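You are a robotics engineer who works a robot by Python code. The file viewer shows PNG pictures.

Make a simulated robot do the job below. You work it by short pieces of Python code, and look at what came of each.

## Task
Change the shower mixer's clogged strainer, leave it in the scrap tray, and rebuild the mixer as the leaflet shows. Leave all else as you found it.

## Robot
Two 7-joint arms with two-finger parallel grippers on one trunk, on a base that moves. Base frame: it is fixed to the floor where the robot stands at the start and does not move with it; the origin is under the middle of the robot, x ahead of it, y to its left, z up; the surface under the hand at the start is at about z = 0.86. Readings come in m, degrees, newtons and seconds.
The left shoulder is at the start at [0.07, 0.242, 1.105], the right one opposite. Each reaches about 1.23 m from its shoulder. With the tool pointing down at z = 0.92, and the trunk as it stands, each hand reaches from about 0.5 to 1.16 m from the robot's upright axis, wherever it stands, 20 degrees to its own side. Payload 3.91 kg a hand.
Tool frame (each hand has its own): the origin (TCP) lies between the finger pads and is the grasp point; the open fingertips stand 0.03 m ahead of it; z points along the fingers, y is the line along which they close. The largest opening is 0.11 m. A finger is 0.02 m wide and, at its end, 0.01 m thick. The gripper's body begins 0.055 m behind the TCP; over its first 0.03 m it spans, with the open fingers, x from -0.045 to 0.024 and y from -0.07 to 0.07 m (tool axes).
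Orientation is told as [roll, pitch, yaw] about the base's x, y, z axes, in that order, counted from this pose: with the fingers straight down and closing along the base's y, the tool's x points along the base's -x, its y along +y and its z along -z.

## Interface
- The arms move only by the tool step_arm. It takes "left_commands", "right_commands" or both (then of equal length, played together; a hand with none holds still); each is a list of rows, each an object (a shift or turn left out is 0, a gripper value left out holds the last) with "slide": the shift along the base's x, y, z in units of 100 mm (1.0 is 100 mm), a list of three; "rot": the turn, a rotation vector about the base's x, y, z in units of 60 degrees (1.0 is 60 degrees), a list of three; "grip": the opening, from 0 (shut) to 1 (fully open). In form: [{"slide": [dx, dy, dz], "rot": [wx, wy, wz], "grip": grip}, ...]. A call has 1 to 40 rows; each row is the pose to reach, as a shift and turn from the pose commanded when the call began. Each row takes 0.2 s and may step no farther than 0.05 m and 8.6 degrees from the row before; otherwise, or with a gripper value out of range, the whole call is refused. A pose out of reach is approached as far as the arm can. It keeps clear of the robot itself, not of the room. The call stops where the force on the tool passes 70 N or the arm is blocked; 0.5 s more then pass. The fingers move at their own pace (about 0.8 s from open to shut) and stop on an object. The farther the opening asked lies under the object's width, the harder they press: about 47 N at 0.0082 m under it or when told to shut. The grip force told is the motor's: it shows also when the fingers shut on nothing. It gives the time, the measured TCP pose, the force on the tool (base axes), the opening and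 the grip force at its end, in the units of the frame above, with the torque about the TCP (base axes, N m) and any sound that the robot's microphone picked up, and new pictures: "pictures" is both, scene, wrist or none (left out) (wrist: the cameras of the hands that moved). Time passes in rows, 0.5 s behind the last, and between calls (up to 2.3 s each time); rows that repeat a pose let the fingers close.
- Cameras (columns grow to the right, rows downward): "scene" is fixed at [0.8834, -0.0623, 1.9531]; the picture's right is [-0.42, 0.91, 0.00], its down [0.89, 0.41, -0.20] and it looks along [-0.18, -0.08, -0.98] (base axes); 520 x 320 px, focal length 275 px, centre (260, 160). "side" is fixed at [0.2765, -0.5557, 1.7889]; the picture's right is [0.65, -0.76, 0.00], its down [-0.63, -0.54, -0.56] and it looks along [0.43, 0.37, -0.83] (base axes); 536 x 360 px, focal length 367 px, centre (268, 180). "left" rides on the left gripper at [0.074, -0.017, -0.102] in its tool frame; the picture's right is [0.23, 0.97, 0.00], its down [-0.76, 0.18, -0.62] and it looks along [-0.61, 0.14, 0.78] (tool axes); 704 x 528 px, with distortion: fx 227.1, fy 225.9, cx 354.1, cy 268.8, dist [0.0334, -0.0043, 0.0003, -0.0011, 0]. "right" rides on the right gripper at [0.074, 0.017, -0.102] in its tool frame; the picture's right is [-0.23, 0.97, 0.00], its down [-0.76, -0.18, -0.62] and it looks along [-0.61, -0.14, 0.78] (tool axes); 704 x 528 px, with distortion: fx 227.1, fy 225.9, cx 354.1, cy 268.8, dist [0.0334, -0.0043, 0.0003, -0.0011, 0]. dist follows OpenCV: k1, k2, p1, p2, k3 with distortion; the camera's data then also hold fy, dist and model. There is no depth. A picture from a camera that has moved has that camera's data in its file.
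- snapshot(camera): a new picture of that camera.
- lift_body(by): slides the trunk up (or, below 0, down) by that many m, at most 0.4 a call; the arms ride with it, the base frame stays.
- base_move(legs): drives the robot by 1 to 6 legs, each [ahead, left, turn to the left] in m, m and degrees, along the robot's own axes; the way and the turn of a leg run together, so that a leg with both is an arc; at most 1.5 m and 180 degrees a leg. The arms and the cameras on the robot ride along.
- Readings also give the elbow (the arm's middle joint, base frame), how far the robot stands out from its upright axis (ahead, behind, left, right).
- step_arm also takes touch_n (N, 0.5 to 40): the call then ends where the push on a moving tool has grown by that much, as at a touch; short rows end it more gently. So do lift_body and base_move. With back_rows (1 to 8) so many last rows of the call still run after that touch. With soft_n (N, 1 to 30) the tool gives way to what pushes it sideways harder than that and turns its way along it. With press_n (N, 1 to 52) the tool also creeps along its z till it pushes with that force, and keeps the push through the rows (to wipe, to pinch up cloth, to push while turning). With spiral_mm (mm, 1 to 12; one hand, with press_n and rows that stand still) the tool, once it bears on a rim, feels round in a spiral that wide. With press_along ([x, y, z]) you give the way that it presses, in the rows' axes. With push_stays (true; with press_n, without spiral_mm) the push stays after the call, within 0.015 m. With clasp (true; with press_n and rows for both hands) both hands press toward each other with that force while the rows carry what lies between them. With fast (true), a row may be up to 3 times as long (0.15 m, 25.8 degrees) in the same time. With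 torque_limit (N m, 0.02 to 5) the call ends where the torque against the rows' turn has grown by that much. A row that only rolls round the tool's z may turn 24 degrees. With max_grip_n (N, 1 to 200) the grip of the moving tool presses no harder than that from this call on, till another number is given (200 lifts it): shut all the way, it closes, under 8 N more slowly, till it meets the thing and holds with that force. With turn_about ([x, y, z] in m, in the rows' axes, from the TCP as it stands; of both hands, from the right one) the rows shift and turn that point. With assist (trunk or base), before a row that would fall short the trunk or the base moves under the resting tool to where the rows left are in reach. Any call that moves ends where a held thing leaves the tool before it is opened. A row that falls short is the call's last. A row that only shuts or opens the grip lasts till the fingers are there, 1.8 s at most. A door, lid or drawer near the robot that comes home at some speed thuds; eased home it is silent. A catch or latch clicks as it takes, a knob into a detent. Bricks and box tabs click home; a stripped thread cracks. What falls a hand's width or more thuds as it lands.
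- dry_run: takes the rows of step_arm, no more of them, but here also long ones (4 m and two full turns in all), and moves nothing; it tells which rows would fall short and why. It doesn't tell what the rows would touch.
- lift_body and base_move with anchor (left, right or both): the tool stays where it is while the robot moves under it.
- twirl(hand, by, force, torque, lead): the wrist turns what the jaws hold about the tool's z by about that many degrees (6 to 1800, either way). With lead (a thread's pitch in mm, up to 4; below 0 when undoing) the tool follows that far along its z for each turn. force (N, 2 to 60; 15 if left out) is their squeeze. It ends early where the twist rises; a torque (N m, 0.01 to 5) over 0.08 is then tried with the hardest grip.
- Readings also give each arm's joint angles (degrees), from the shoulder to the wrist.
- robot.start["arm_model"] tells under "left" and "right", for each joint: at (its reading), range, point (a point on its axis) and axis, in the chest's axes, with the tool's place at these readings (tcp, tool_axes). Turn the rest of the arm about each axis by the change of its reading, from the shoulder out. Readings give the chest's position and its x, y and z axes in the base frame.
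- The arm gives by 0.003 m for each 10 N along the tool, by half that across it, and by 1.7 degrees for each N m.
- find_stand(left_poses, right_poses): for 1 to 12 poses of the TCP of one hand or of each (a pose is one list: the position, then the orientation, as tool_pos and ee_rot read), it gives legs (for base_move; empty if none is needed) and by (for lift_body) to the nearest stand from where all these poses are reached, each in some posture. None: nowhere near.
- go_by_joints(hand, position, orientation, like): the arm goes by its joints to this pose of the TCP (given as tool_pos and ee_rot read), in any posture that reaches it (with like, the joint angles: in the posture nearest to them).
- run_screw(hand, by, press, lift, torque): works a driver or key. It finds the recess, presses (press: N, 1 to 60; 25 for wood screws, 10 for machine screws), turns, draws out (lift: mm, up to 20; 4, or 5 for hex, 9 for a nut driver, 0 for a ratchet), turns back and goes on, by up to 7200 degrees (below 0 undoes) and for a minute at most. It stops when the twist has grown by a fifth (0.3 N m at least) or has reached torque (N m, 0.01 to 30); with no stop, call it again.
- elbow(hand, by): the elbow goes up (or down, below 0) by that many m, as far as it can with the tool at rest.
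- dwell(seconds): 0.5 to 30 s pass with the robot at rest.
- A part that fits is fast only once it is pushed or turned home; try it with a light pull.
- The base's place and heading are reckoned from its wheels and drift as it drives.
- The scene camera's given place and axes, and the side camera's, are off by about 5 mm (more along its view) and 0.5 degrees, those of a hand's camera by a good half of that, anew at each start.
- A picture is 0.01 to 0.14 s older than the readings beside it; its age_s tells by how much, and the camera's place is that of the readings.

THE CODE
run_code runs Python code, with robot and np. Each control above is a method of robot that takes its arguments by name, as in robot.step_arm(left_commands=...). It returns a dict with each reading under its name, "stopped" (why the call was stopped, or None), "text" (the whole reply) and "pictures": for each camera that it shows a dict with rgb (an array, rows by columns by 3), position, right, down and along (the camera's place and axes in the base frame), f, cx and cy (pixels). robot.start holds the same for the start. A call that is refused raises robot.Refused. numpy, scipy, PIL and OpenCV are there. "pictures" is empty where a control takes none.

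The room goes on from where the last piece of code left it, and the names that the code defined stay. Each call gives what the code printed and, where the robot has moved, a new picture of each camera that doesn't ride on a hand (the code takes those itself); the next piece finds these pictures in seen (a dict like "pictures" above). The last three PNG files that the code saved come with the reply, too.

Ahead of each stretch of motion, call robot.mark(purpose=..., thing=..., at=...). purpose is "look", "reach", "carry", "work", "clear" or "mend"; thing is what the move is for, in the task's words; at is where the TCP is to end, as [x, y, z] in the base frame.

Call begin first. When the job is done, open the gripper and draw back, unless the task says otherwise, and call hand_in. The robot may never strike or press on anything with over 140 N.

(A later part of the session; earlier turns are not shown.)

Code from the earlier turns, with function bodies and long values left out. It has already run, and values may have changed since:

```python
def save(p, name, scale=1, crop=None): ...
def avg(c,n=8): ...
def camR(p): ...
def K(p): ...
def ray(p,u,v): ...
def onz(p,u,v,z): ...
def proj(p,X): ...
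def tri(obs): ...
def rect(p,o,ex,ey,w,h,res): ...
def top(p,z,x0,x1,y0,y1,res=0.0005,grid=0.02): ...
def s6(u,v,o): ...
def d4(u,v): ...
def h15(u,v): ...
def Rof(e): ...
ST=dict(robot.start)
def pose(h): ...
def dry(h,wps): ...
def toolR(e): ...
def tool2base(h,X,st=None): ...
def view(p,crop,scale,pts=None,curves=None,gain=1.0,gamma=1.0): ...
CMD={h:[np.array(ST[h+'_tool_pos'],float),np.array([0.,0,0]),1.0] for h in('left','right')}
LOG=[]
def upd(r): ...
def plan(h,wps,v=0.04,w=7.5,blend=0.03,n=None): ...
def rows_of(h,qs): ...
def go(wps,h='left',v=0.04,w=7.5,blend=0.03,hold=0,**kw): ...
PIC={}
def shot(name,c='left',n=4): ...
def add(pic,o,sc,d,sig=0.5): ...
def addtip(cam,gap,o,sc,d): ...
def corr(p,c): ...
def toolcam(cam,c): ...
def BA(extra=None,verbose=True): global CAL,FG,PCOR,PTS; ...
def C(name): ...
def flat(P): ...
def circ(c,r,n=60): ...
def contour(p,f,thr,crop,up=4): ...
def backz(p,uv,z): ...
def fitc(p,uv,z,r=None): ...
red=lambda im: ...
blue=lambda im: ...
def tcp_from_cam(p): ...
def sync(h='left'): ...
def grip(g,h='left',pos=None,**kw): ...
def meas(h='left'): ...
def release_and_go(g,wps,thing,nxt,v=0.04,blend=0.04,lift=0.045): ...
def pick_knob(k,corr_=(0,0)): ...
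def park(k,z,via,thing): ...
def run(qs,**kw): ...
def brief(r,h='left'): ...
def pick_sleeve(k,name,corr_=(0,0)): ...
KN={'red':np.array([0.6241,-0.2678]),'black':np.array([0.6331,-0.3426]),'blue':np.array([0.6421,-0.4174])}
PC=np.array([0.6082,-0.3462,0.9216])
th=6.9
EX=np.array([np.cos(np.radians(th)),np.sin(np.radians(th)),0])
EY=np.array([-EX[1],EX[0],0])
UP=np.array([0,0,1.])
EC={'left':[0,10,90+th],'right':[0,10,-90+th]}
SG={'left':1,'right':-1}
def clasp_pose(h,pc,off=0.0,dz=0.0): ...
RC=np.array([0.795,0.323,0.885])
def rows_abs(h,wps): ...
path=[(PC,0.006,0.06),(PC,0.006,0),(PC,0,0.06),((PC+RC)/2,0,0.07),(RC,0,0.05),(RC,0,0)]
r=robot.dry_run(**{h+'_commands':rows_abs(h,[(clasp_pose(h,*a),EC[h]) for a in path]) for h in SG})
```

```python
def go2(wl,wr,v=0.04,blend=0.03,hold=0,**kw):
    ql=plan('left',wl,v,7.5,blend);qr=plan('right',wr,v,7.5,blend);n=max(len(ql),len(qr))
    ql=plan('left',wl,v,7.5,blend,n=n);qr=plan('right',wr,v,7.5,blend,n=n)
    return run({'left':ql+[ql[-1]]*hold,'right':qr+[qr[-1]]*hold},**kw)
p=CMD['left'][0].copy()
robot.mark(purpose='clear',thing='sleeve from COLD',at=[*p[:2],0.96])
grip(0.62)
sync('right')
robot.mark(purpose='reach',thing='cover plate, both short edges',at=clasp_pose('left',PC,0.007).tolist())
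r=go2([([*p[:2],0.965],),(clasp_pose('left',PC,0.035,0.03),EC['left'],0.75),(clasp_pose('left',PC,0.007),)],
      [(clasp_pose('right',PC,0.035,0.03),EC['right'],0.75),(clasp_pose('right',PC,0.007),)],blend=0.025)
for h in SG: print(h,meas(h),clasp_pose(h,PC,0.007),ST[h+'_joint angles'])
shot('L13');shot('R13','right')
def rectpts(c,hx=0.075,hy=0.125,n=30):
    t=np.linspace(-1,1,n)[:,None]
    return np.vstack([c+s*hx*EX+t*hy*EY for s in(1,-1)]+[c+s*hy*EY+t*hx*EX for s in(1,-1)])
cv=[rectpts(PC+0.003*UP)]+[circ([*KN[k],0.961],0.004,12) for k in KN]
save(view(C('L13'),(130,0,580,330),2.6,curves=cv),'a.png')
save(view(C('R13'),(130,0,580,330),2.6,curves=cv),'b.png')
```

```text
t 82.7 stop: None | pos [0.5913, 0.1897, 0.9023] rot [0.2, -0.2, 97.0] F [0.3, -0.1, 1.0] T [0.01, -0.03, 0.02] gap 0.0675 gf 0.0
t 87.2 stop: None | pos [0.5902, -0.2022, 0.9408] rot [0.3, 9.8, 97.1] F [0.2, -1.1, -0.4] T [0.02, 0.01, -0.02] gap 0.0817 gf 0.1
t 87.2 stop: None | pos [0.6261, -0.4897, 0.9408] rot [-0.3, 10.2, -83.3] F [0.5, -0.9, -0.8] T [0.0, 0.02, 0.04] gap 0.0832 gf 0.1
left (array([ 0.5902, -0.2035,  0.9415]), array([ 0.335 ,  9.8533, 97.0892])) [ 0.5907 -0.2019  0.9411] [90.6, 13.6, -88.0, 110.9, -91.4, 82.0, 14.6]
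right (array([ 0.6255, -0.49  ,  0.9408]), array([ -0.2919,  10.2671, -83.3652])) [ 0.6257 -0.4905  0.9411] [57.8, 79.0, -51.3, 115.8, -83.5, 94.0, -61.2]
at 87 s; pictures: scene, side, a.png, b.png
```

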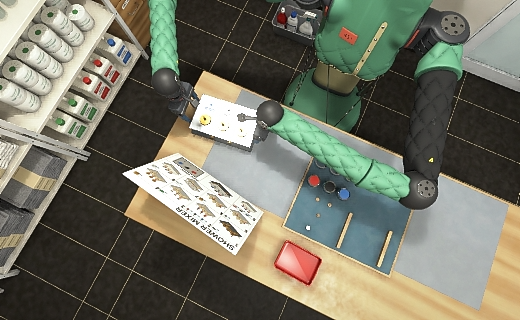

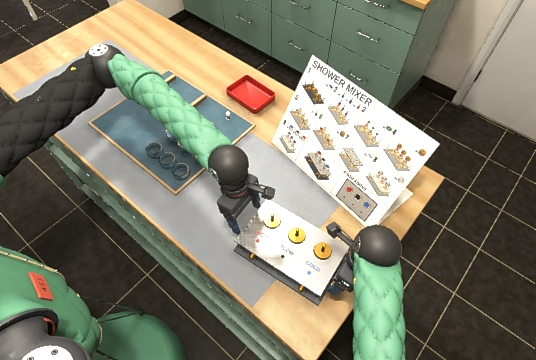

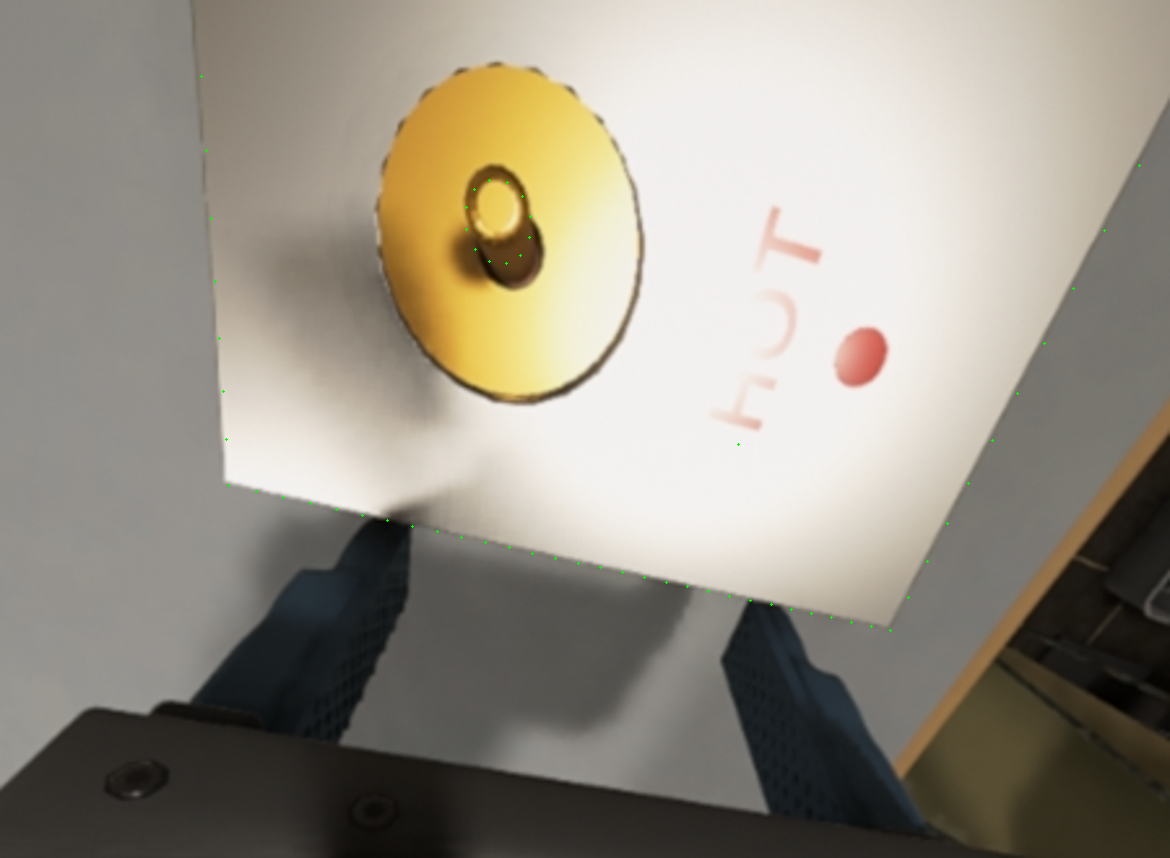

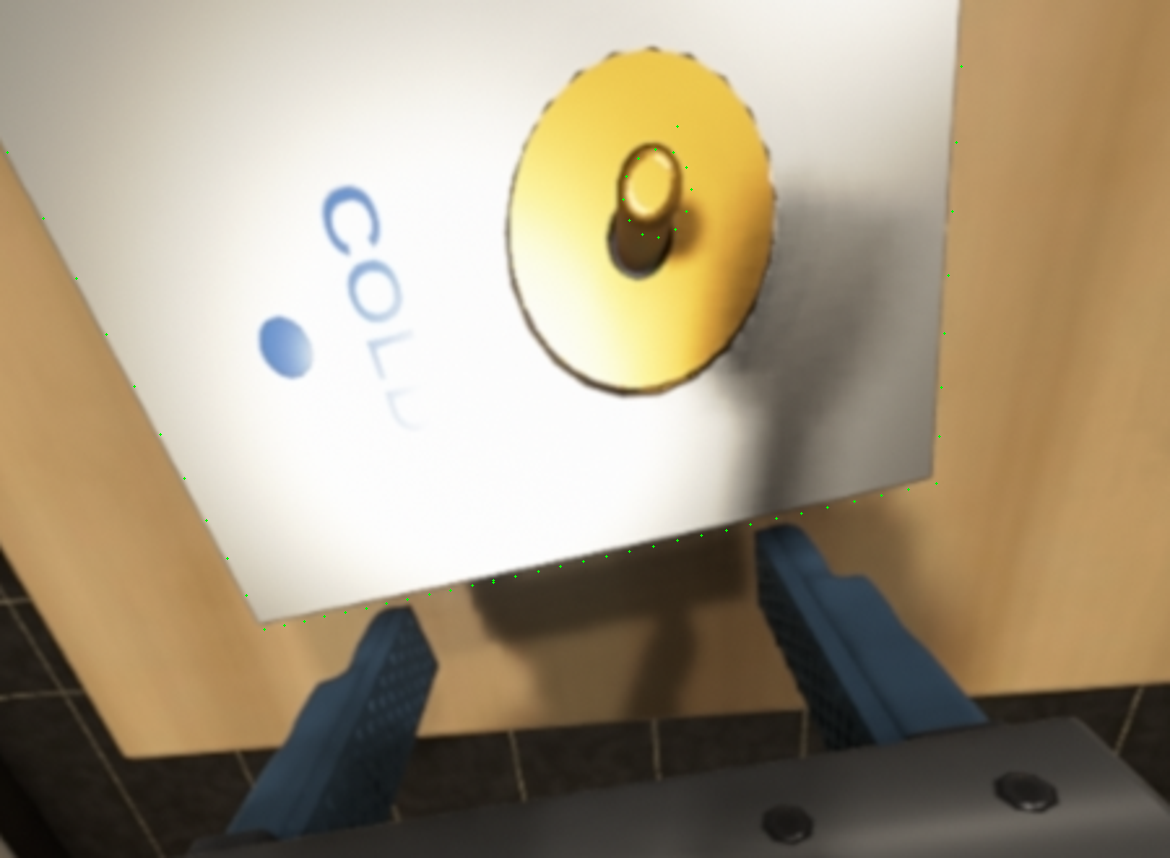

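```python
robot.mark(purpose='work',thing='cover plate, clasp between both hands',at=clasp_pose('left',PC).tolist())
def both_rows(shifts,dl=np.zeros(3),dr=np.zeros(3)):
    return {h:[np.r_[CMD[h][0]+np.array(s)+d,CMD[h][1],CMD[h][2]] for s in shifts] for h,d in (('left',dl),('right',dr))}
r=run(both_rows([[0,0,0]],-0.005*EY,0.0075*EY),touch_n=4)
for h in SG: print(h,meas(h),clasp_pose(h,PC))
```

```text
t 88.4 stop: stopped in row 1 (left hand): the force on the tool changed by as much as was asked; the commanded pose now lies on the row's line, as far along as the tool got | pos [0.5914, -0.2082, 0.9416] rot [0.3, 9.8, 97.1] F [-1.0, 0.8, -1.1] T [-0.01, 0.03, -0.01] gap 0.0817 gf 0.1
t 88.4 stop: stopped in row 1 (left hand): the force on the tool changed by as much as was asked; the commanded pose now lies on the row's line, as far along as the tool got | pos [0.6255, -0.4842, 0.9409] rot [-0.3, 10.2, -83.2] F [-1.3, 0.2, 1.1] T [-0.02, 0.02, 0.0] gap 0.0832 gf 0.0
left (array([ 0.5907, -0.2077,  0.9412]), array([ 0.3569,  9.791 , 97.1087])) [ 0.5916 -0.2088  0.9411]
right (array([ 0.6254, -0.4845,  0.9409]), array([ -0.3773,  10.3363, -83.2306])) [ 0.6248 -0.4836  0.9411]
at 88 s; pictures: scene, side
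```

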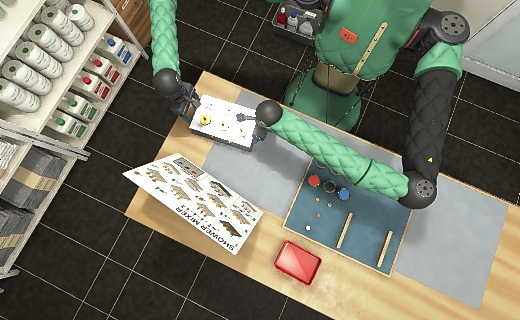

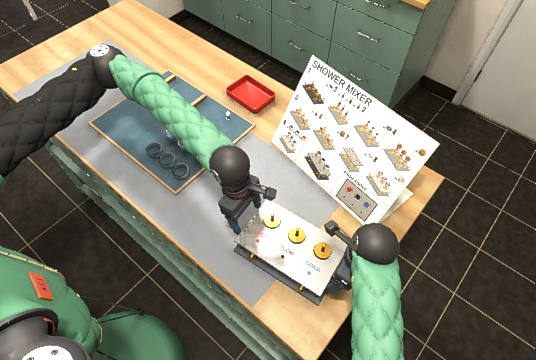

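```python
def clasp(shifts,n=15,rots=None,**kw):
    rows=[{'slide':(np.array(s,float)*10).tolist()} for s in shifts]
    if rots is not None:
        for row,w in zip(rows,rots): row['rot']=(np.array(w,float)/60).tolist()
    mid=(np.array(ST['left_tool_pos'])-np.array(ST['right_tool_pos']))/2+[0,0,-0.019]
    r=robot.step_arm(left_commands=rows,right_commands=rows,clasp=True,press_n=n,turn_about=mid.tolist(),**kw)
    upd(r); LOG.append({k:v for k,v in r.items() if k!='pictures'})
    for h in SG: brief(r,h); CMD[h][0]=np.array(r[h+'_tool_pos'],float)
    print('net F',np.array(r['left_contact_force'])+r['right_contact_force'],'mid',(meas('left')[0]+meas('right')[0])/2)
    return r
r=clasp([[0,0,0]]*5,15)
print(r['text'])
shot('L14');shot('R14','right')
save(view(C('L14'),(130,0,580,330),2.6,curves=cv),'a.png')
save(view(C('R14'),(130,0,580,330),2.6,curves=cv),'b.png')
```

```text
t 89.5 stop: None | pos [0.5914, -0.2088, 0.9406] rot [0.3, 9.5, 96.9] F [-0.5, 12.6, 1.1] T [0.27, 0.0, -0.01] gap 0.0817 gf 0.1
t 89.5 stop: None | pos [0.6259, -0.4839, 0.9408] rot [-0.3, 9.5, -83.1] F [1.3, -14.1, 1.0] T [-0.31, 0.09, 0.16] gap 0.0832 gf 0.1
net F [ 0.8 -1.5  2.1] mid [ 0.6086 -0.3466  0.9408]
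time_s: 89.5
left_tool_pos: [0.5914, -0.2088, 0.9406]
left_ee_rot: [0.3, 9.5, 96.9]
left_contact_force: [-0.5, 12.6, 1.1]
left_mean force: [-1.33, 11.83, 0.58]
left_ft_torque: [0.27, 0.0, -0.01]
left_finger_gap: 0.0817
left_finger_force: 0.1
left_joint angles: [90.7, 12.9, -88.1, 110.2, -91.2, 82.4, 14.3]
left_elbow: [0.605, 0.3282, 1.1208]
right_tool_pos: [0.6259, -0.4839, 0.9408]
right_ee_rot: [-0.3, 9.5, -83.1]
right_contact_force: [1.3, -14.1, 1.0]
right_mean force: [1.22, -12.18, 0.91]
right_ft_torque: [-0.31, 0.09, 0.16]
right_finger_gap: 0.0832
right_finger_force: 0.1
right_joint angles: [58.0, 78.4, -51.2, 116.3, -84.2, 94.6, -60.3]
right_elbow: [0.2026, -0.7647, 1.0597]
left joints allow a turn about the tool's z of: [180.0, -160.0]
right joints allow a turn about the tool's z of: [230.0, -110.0]
trunk travel left (down, up): [-0.556, 0.384]
robot x, y, heading: [0.001, 0.0046, 0.1]
stands out: [0.687, 0.27, 0.39, 0.86]
chest position: [0.0108, -0.0055, 1.1099]
chest axes: [[1.0, 0.0, -0.0083], [0.0001, 1.0, 0.0045], [0.0083, -0.0045, 1.0]]
at 90 s; pictures: scene, side, a.png, b.png
```

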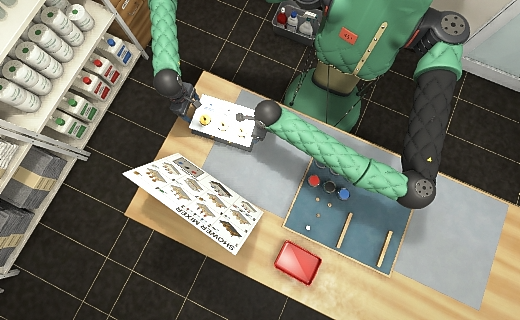

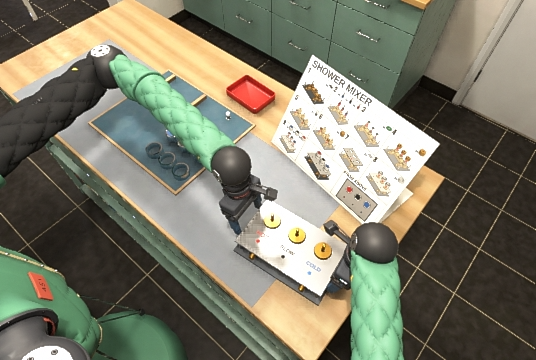

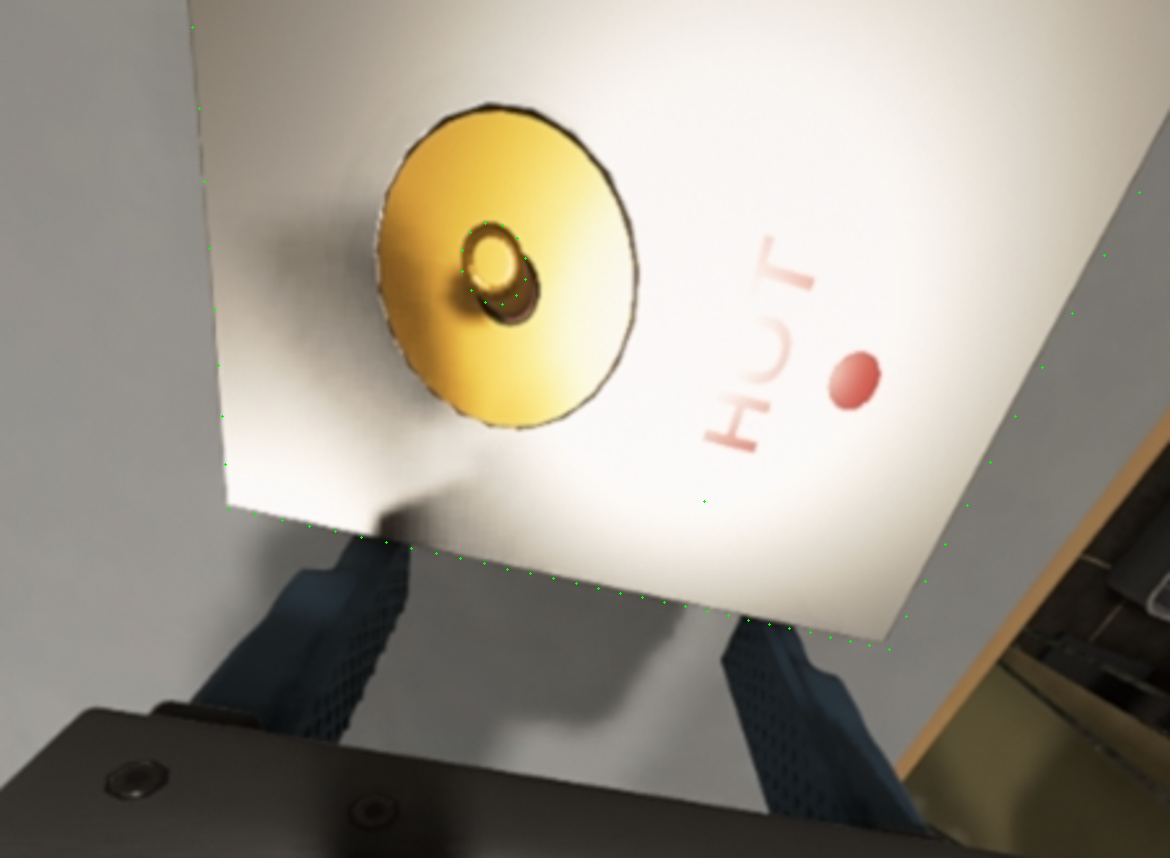

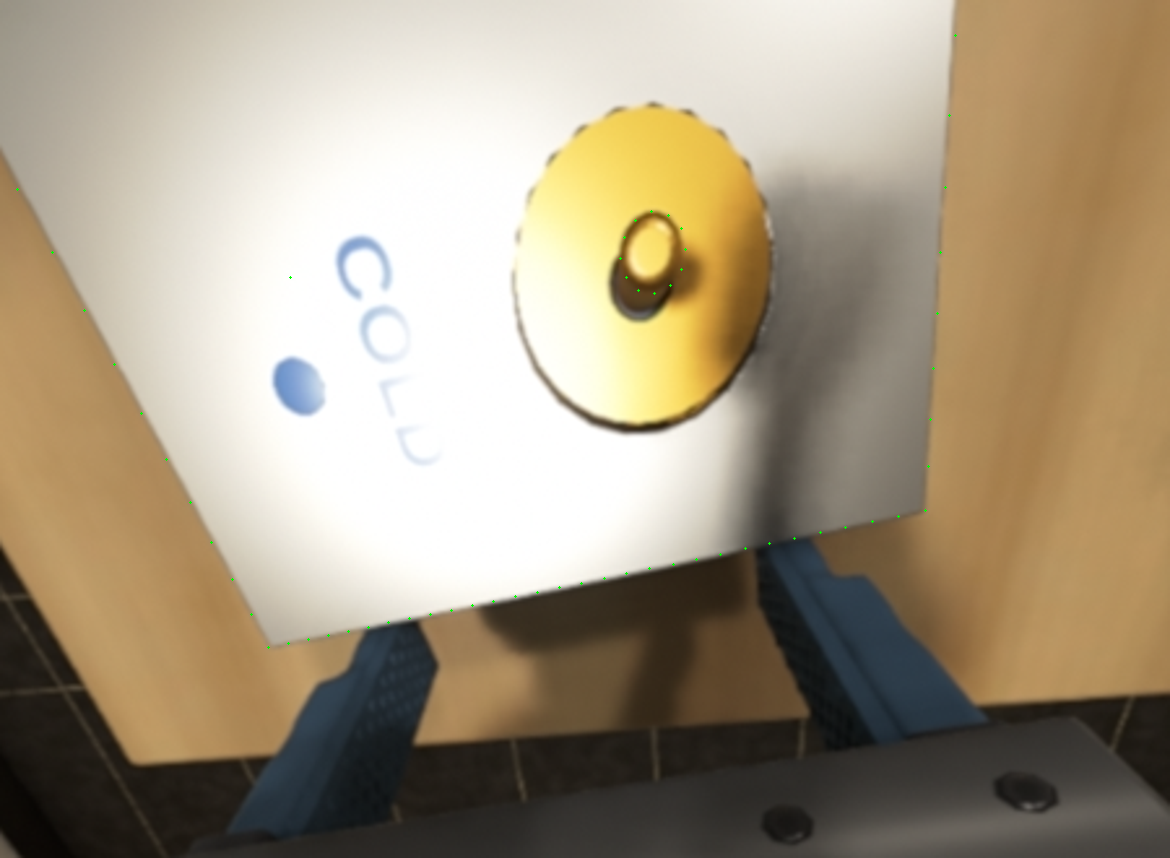

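```python
CL0={h:meas(h) for h in SG}
robot.mark(purpose='carry',thing='cover plate, lift off the nuts',at=(CMD['left'][0]+[0,0,0.02]).tolist())
r=clasp([[0,0,z] for z in(0.001,0.003,0.006,0.01,0.015,0.02)],18)
shot('L15');shot('R15','right')
save(view(C('L15'),(130,0,580,330),2.6),'a.png')
save(view(C('R15'),(130,0,580,330),2.6),'b.png')
```

```text
t 91.2 stop: None | pos [0.5907, -0.2093, 0.9603] rot [0.2, 9.0, 97.0] F [-1.7, 16.3, -0.6] T [0.34, 0.05, -0.02] gap 0.0817 gf 0.1
t 91.2 stop: None | pos [0.6256, -0.483, 0.9613] rot [-0.3, 9.4, -83.1] F [1.4, -15.3, -1.2] T [-0.31, -0.07, 0.15] gap 0.0832 gf 0.0
net F [-0.3  1.  -1.8] mid [ 0.6079 -0.3461  0.9606]
at 91 s; pictures: scene, side, a.png, b.png
```

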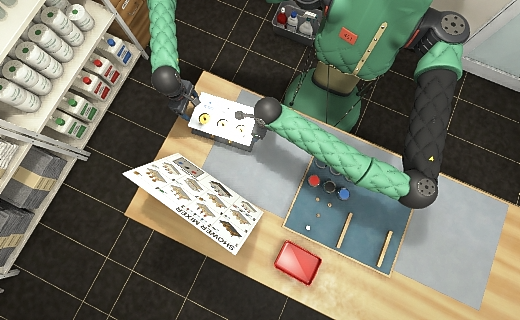

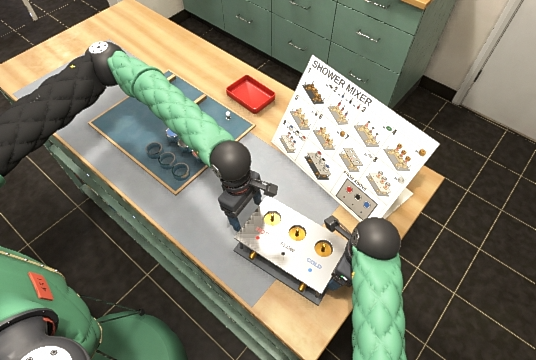

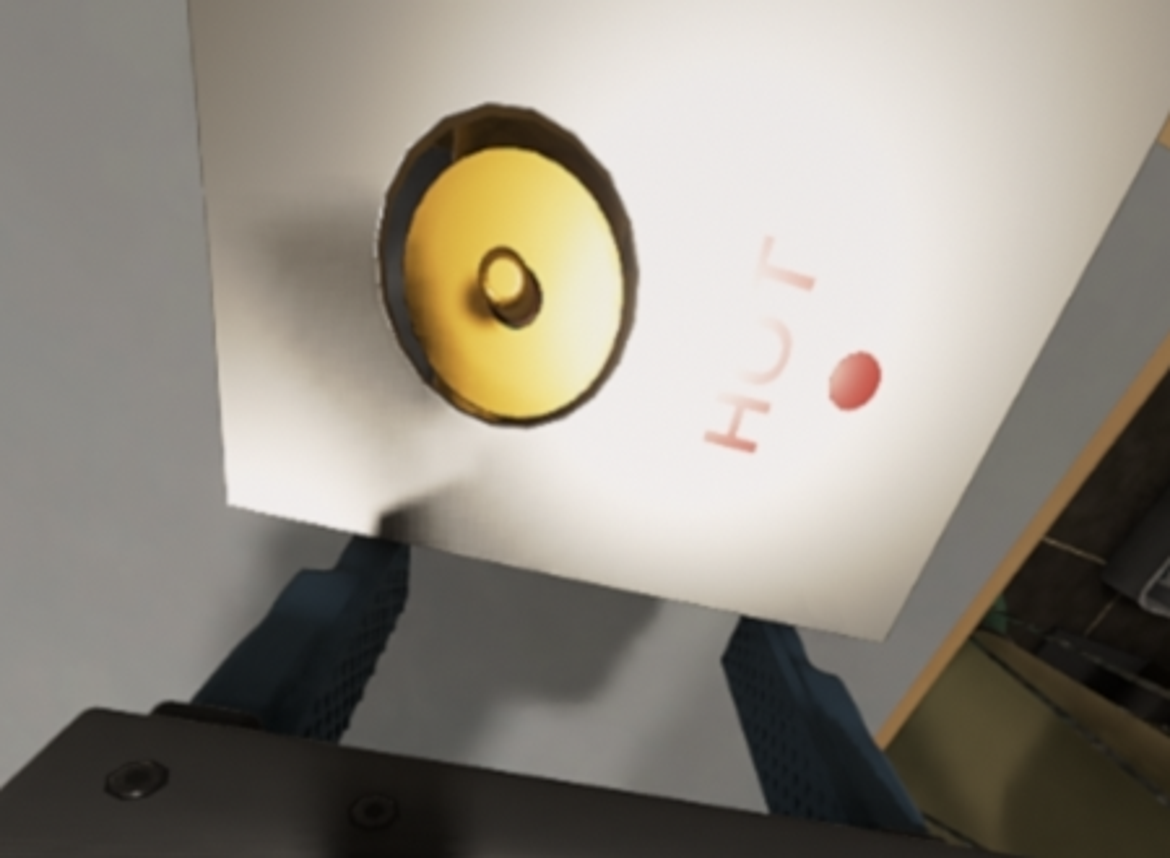

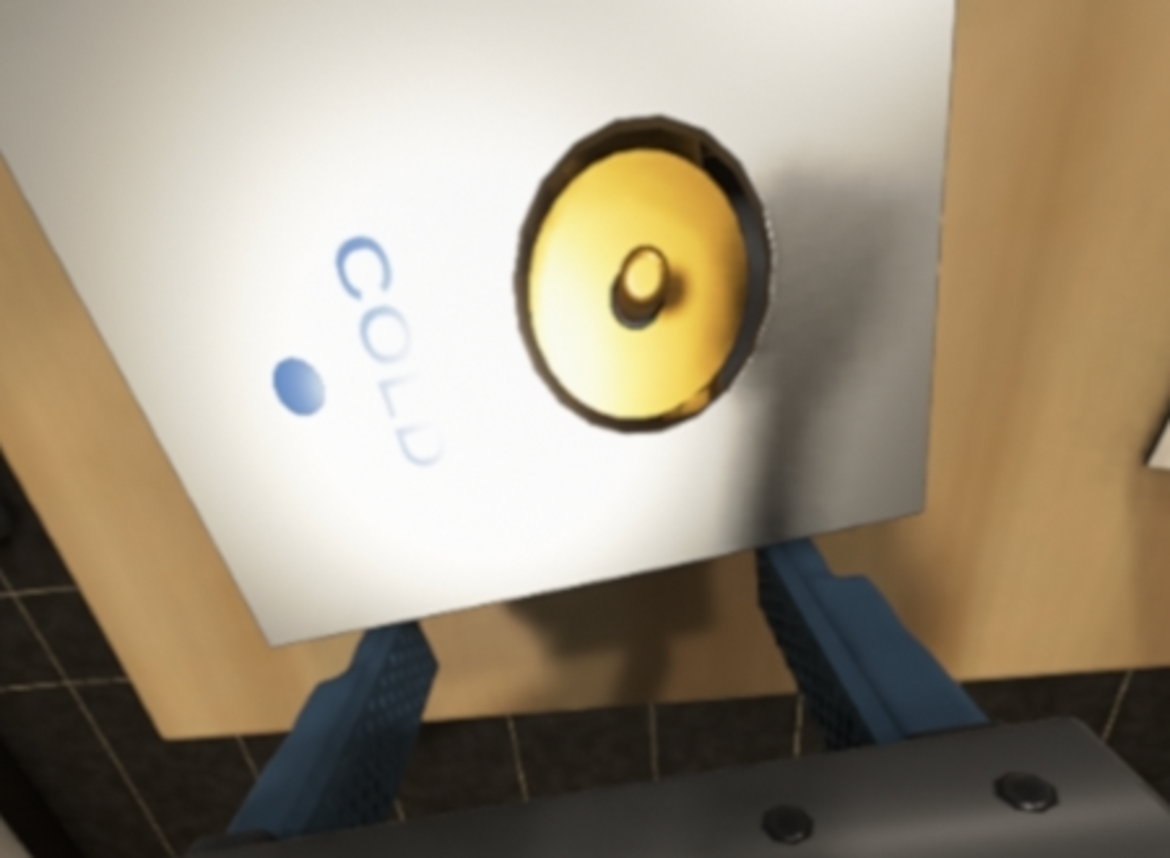

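```python
def smooth_path(pts,N,blend=0.03,ramp=4):
    pts=[np.zeros(3)]+[np.array(p,float) for p in pts]
    dense=[pts[0]]
    for i in range(1,len(pts)):
        s=dense[-1]
        if i<len(pts)-1:
            a=np.linalg.norm(pts[i]-pts[i-1]);b=np.linalg.norm(pts[i+1]-pts[i])
            A_=pts[i]+(pts[i-1]-pts[i])*min(blend/a,0.5);B_=pts[i]+(pts[i+1]-pts[i])*min(blend/b,0.5)
            dense+=[s+(A_-s)*t for t in np.linspace(0,1,41)[1:]]
            dense+=[(1-t)**2*A_+2*t*(1-t)*pts[i]+t*t*B_ for t in np.linspace(0,1,21)[1:]]
        else: dense+=[s+(pts[i]-s)*t for t in np.linspace(0,1,41)[1:]]
    dense=np.array(dense); c=np.r_[0,np.cumsum(np.linalg.norm(np.diff(dense,axis=0),axis=1)+1e-12)]
    k=np.arange(N); w=np.minimum(1,np.minimum(k+1,N-k)/(ramp+1.)); s=np.cumsum(w)/w.sum()*c[-1]
    return np.array([[np.interp(x,c,dense[:,j]) for j in range(3)] for x in s])
cur=PC+[0,0,0.02]
sh=smooth_path([np.array([0,0,0.055]),np.array([0.07,0.3,0.05]),RC+[0,0,0.06]-cur,RC+[0,0,0.012]-cur],36,blend=0.04,ramp=5)
print(np.linalg.norm(np.diff(sh,axis=0),axis=1).max()); print(sh[:8]); print(sh[-7:])
rows=[{'slide':(s*10).tolist()} for s in sh]
print(robot.dry_run(left_commands=rows,right_commands=rows)['text'])
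```

```text
0.025114040883592148
[[0.     0.     0.0042]
 [0.     0.     0.0126]
 [0.     0.     0.0251]
 [0.0008 0.0034 0.0412]
 [0.0047 0.02   0.0524]
 [0.0103 0.0443 0.0543]
 [0.016  0.0687 0.0539]
 [0.0217 0.0932 0.0534]]
[[ 0.1719  0.6221  0.0093]
 [ 0.1794  0.6457  0.0053]
 [ 0.1849  0.6631 -0.0044]
 [ 0.1868  0.6692 -0.0195]
 [ 0.1868  0.6692 -0.032 ]
 [ 0.1868  0.6692 -0.0404]
 [ 0.1868  0.6692 -0.0446]]
every row is in reach
at 91 s; pictures: scene, side
```

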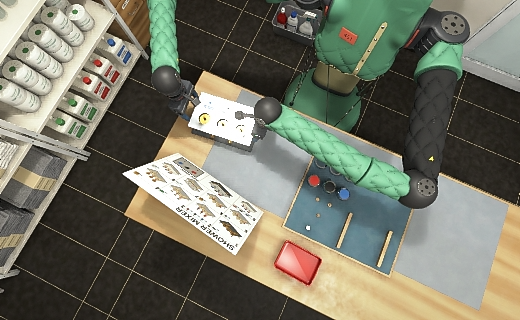

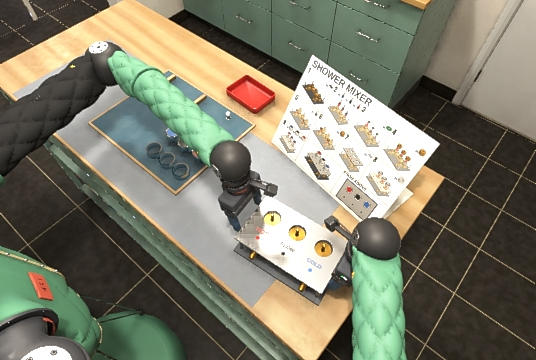

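```python
robot.mark(purpose='carry',thing='cover plate to the rails on the mat',at=clasp_pose('left',RC).tolist())
r=clasp(sh,18)
shot('L16');shot('R16','right');shot('D16','side');shot('S16','scene')
save(view(C('L16'),(130,0,580,330),2.6),'a.png')
save(view(C('R16'),(130,0,580,330),2.6),'b.png')
save(view(C('D16'),(225,190,360,315),8),'c.png')
for h in SG: print(meas(h),clasp_pose(h,RC,0,0.012),ST[h+'_joint angles'])
```

```text
t 96.4 stop: stopped in row 24 (right hand): the arm was blocked; the commanded pose is now the measured one | pos [0.7082, 0.178, 0.9947] rot [0.2, 10.1, 97.0] F [0.7, 0.1, -0.1] T [-0.01, -0.01, 0.03] gap 0.0817 gf 0.0
   > the right forearm leant on something, up to 23 N
   > stops so far: 1
t 96.4 stop: stopped in row 24 (right hand): the arm was blocked; the commanded pose is now the measured one | pos [0.7312, -0.0048, 0.9942] rot [-0.4, 9.9, -83.3] F [0.3, 0.4, 0.3] T [0.05, 0.0, 0.01] gap 0.0832 gf 0.3
   > the right forearm leant on something, up to 23 N
   > stops so far: 1
net F [1.  0.5 0.2] mid [0.7197 0.0866 0.9945]
(array([0.7082, 0.1784, 0.9949]), array([ 0.1468,  9.9958, 96.9848])) [0.7784 0.4604 0.9165] [88.4, 50.4, -79.1, 114.1, -84.1, 89.6, -19.0]
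(array([ 0.7312, -0.0053,  0.994 ]), array([ -0.4857,   9.9356, -83.3304])) [0.8116 0.1856 0.9165] [74.0, 27.5, -61.0, 105.4, -94.8, 104.9, -23.0]
at 96 s; pictures: scene, side, a.png, b.png, c.png
```

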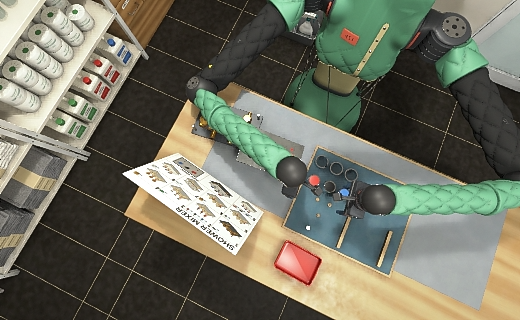

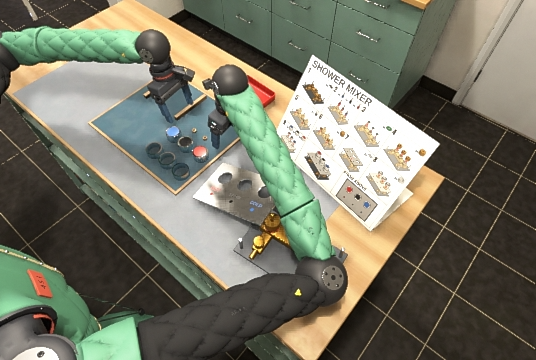

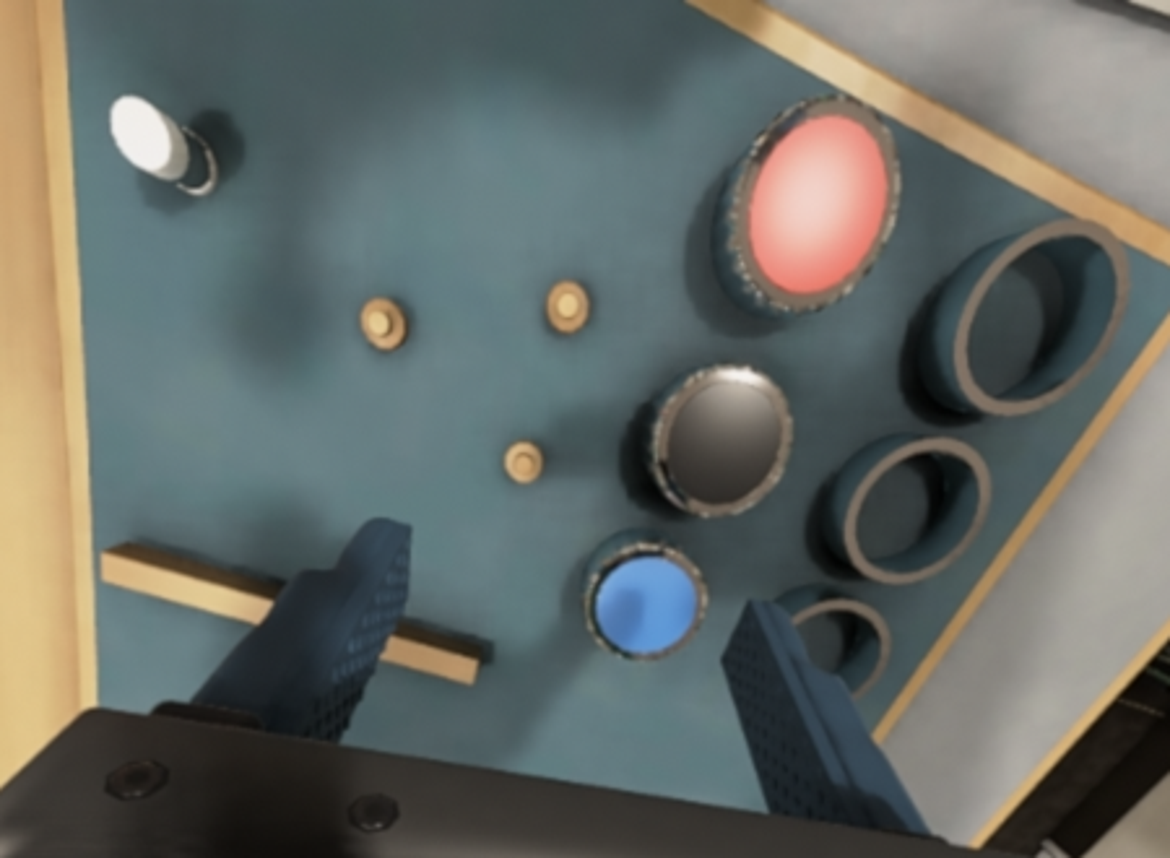

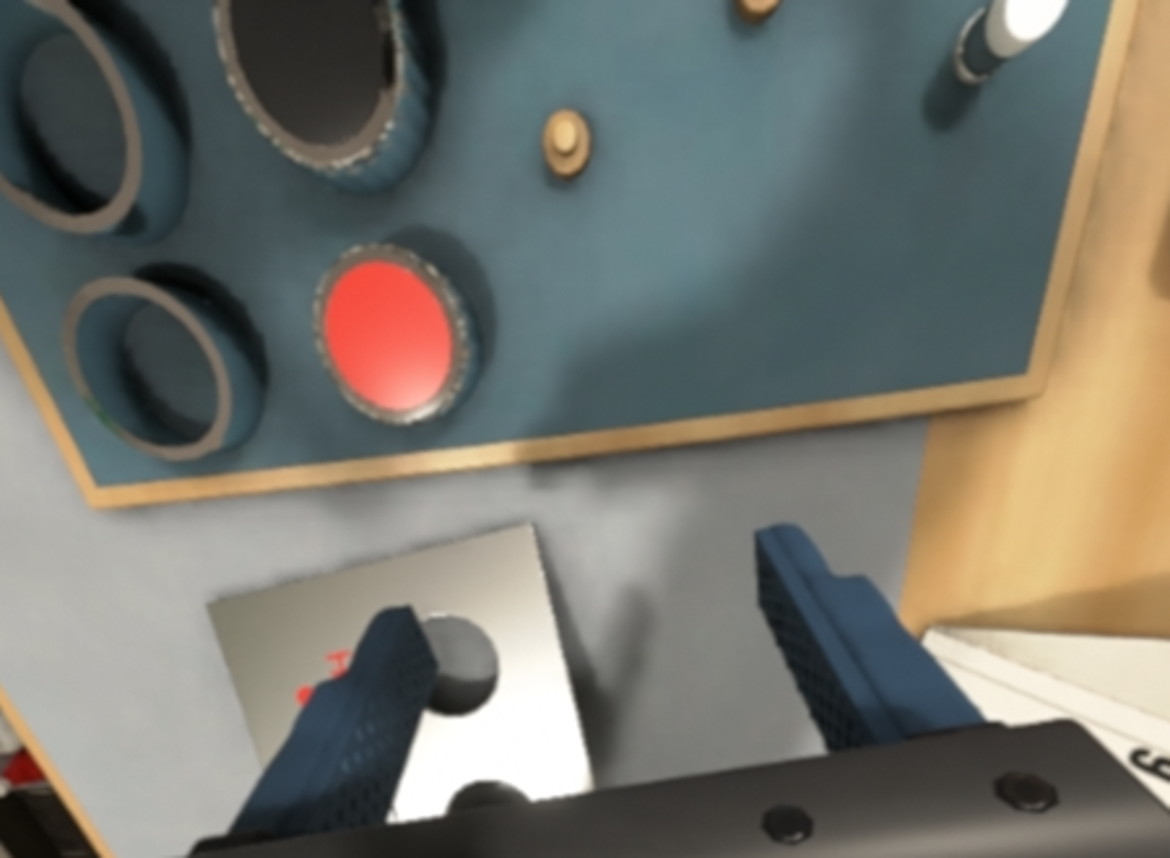

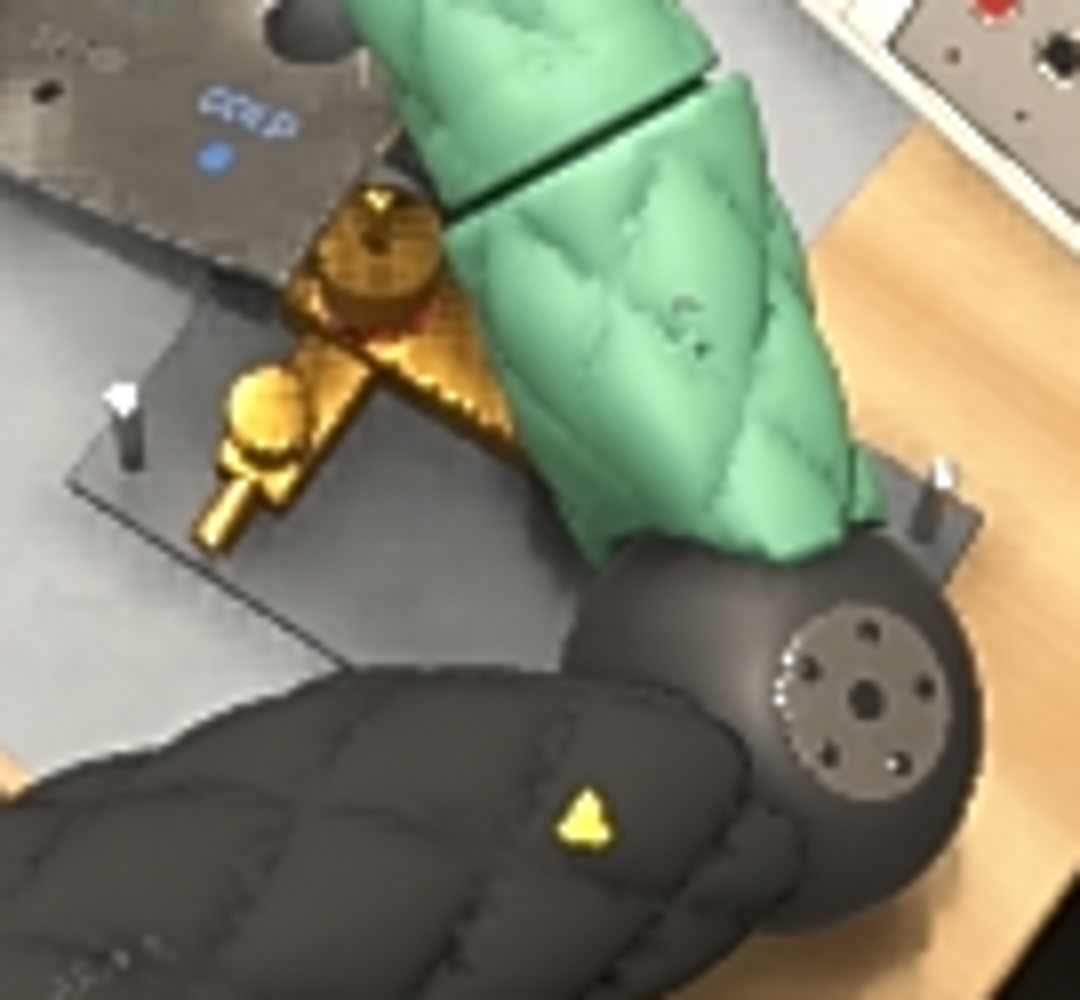

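```python
print(r['text'])
save(view(C('D16'),(170,130,380,330),5),'a.png')
save(view(C('S16'),(170,60,340,220),6),'b.png')
save(PIC['R16'],'c.png',1.5)
```

```text
time_s: 96.4
left_tool_pos: [0.7082, 0.178, 0.9947]
left_ee_rot: [0.2, 10.1, 97.0]
left_contact_force: [0.7, 0.1, -0.1]
left_ft_torque: [-0.01, -0.01, 0.03]
left_finger_gap: 0.0817
left_finger_force: 0.0
left_joint angles: [88.4, 50.4, -79.1, 114.1, -84.1, 89.6, -19.0]
left_elbow: [0.4449, 0.6365, 1.1064]
right_tool_pos: [0.7312, -0.0048, 0.9942]
right_ee_rot: [-0.4, 9.9, -83.3]
right_contact_force: [0.3, 0.4, 0.3]
right_ft_torque: [0.05, 0.0, 0.01]
right_finger_gap: 0.0832
right_finger_force: 0.3
right_joint angles: [74.0, 27.5, -61.0, 105.4, -94.8, 104.9, -23.0]
right_elbow: [0.551, -0.4641, 0.9936]
left joints allow a turn about the tool's z of: [150.0, -190.0]
right joints allow a turn about the tool's z of: [190.0, -140.0]
the right forearm leant on something, up to 23 N
trunk travel left (down, up): [-0.556, 0.384]
robot x, y, heading: [0.001, 0.0046, 0.1]
stands out: [0.792, 0.27, 0.723, 0.553]
chest position: [0.0107, 0.001, 1.1107]
chest axes: [[1.0, 0.0004, -0.0099], [-0.0004, 1.0, -0.001], [0.0099, 0.001, 1.0]]
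stops so far: 1
stopped in row 24 (right hand): the arm was blocked; the commanded pose is now the measured one
at 96 s; pictures: a.png, b.png, c.png
```

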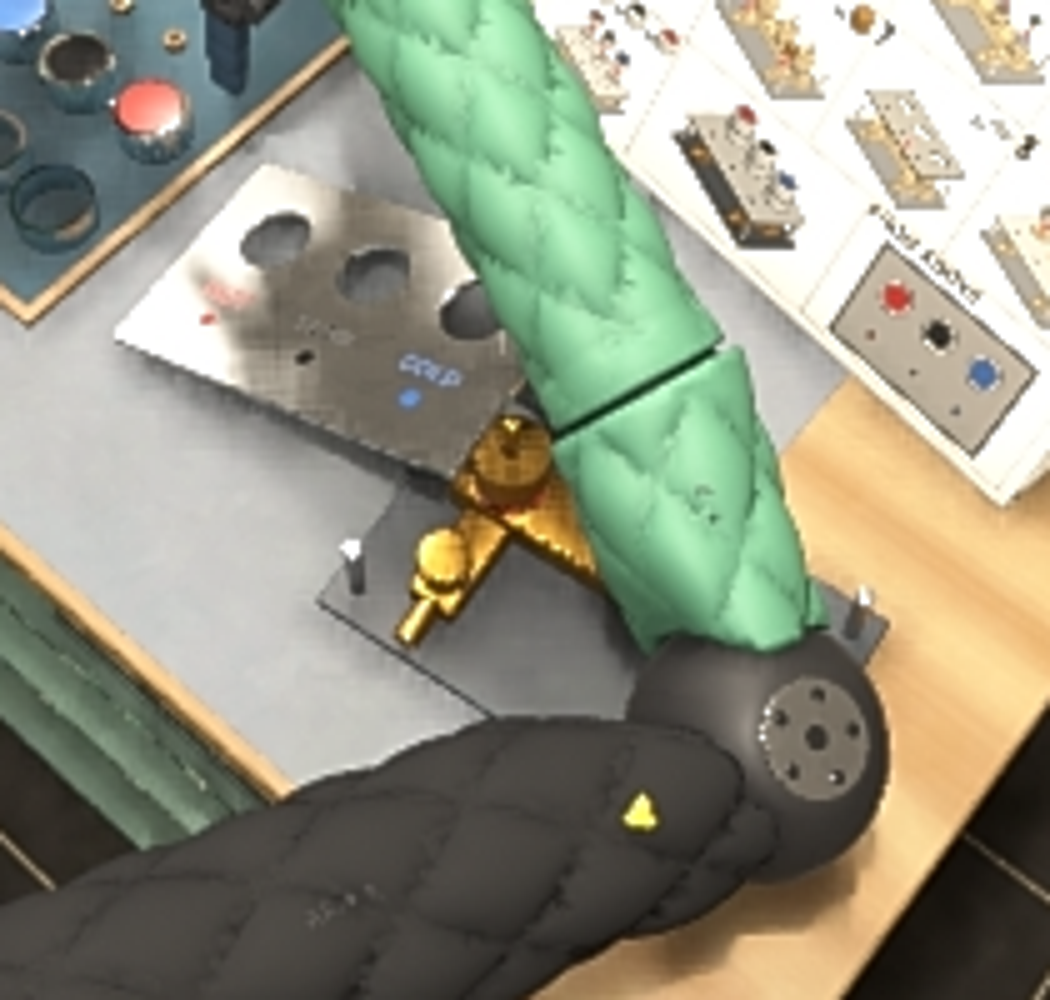

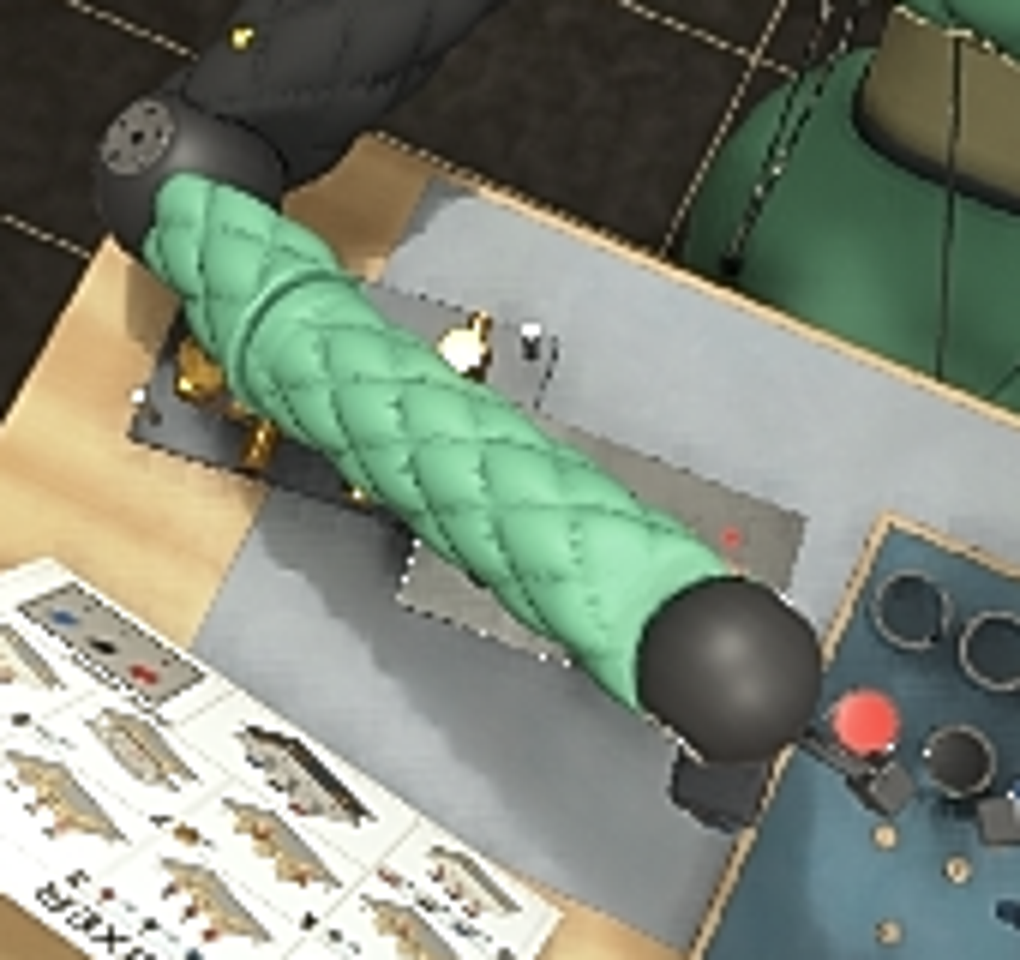

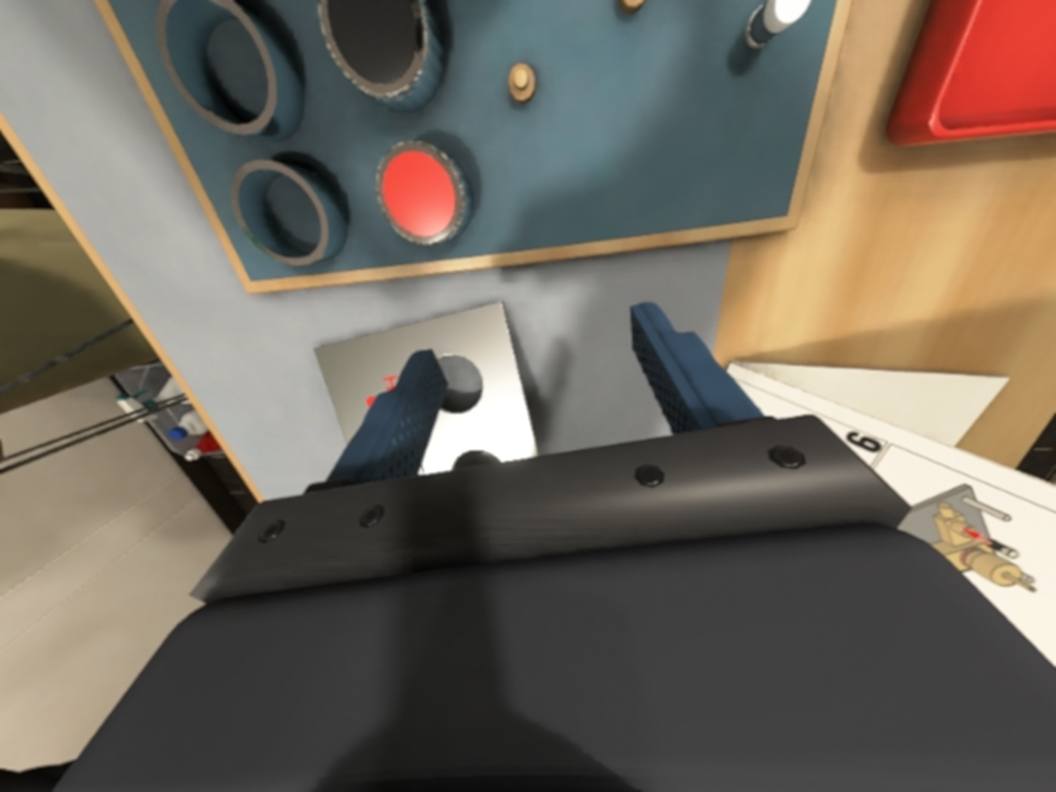

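```python
robot.mark(purpose='mend',thing='right elbow, off the mixer',at=ST['right_tool_pos'])
r=robot.elbow(hand='right',by=0.15); upd(r); brief(r,'right'); print(r['right_elbow'],r['right_joint angles'])
shot('D17','side');shot('S17','scene')
save(view(C('D17'),(170,130,380,330),5),'a.png')
```

```text
t 98.0 stop: None | pos [0.7314, -0.0021, 0.9944] rot [-0.4, 9.9, -83.3] F [-0.4, 0.1, 0.7] T [0.01, 0.0, 0.01] gap 0.0832 gf 0.0
   > the right forearm leant on something, up to 8 N
   > stops so far: 1
[0.5475, -0.5038, 1.129] [92.1, 32.4, -83.8, 105.3, -82.5, 87.5, -23.4]
at 98 s; pictures: scene, side, a.png
```

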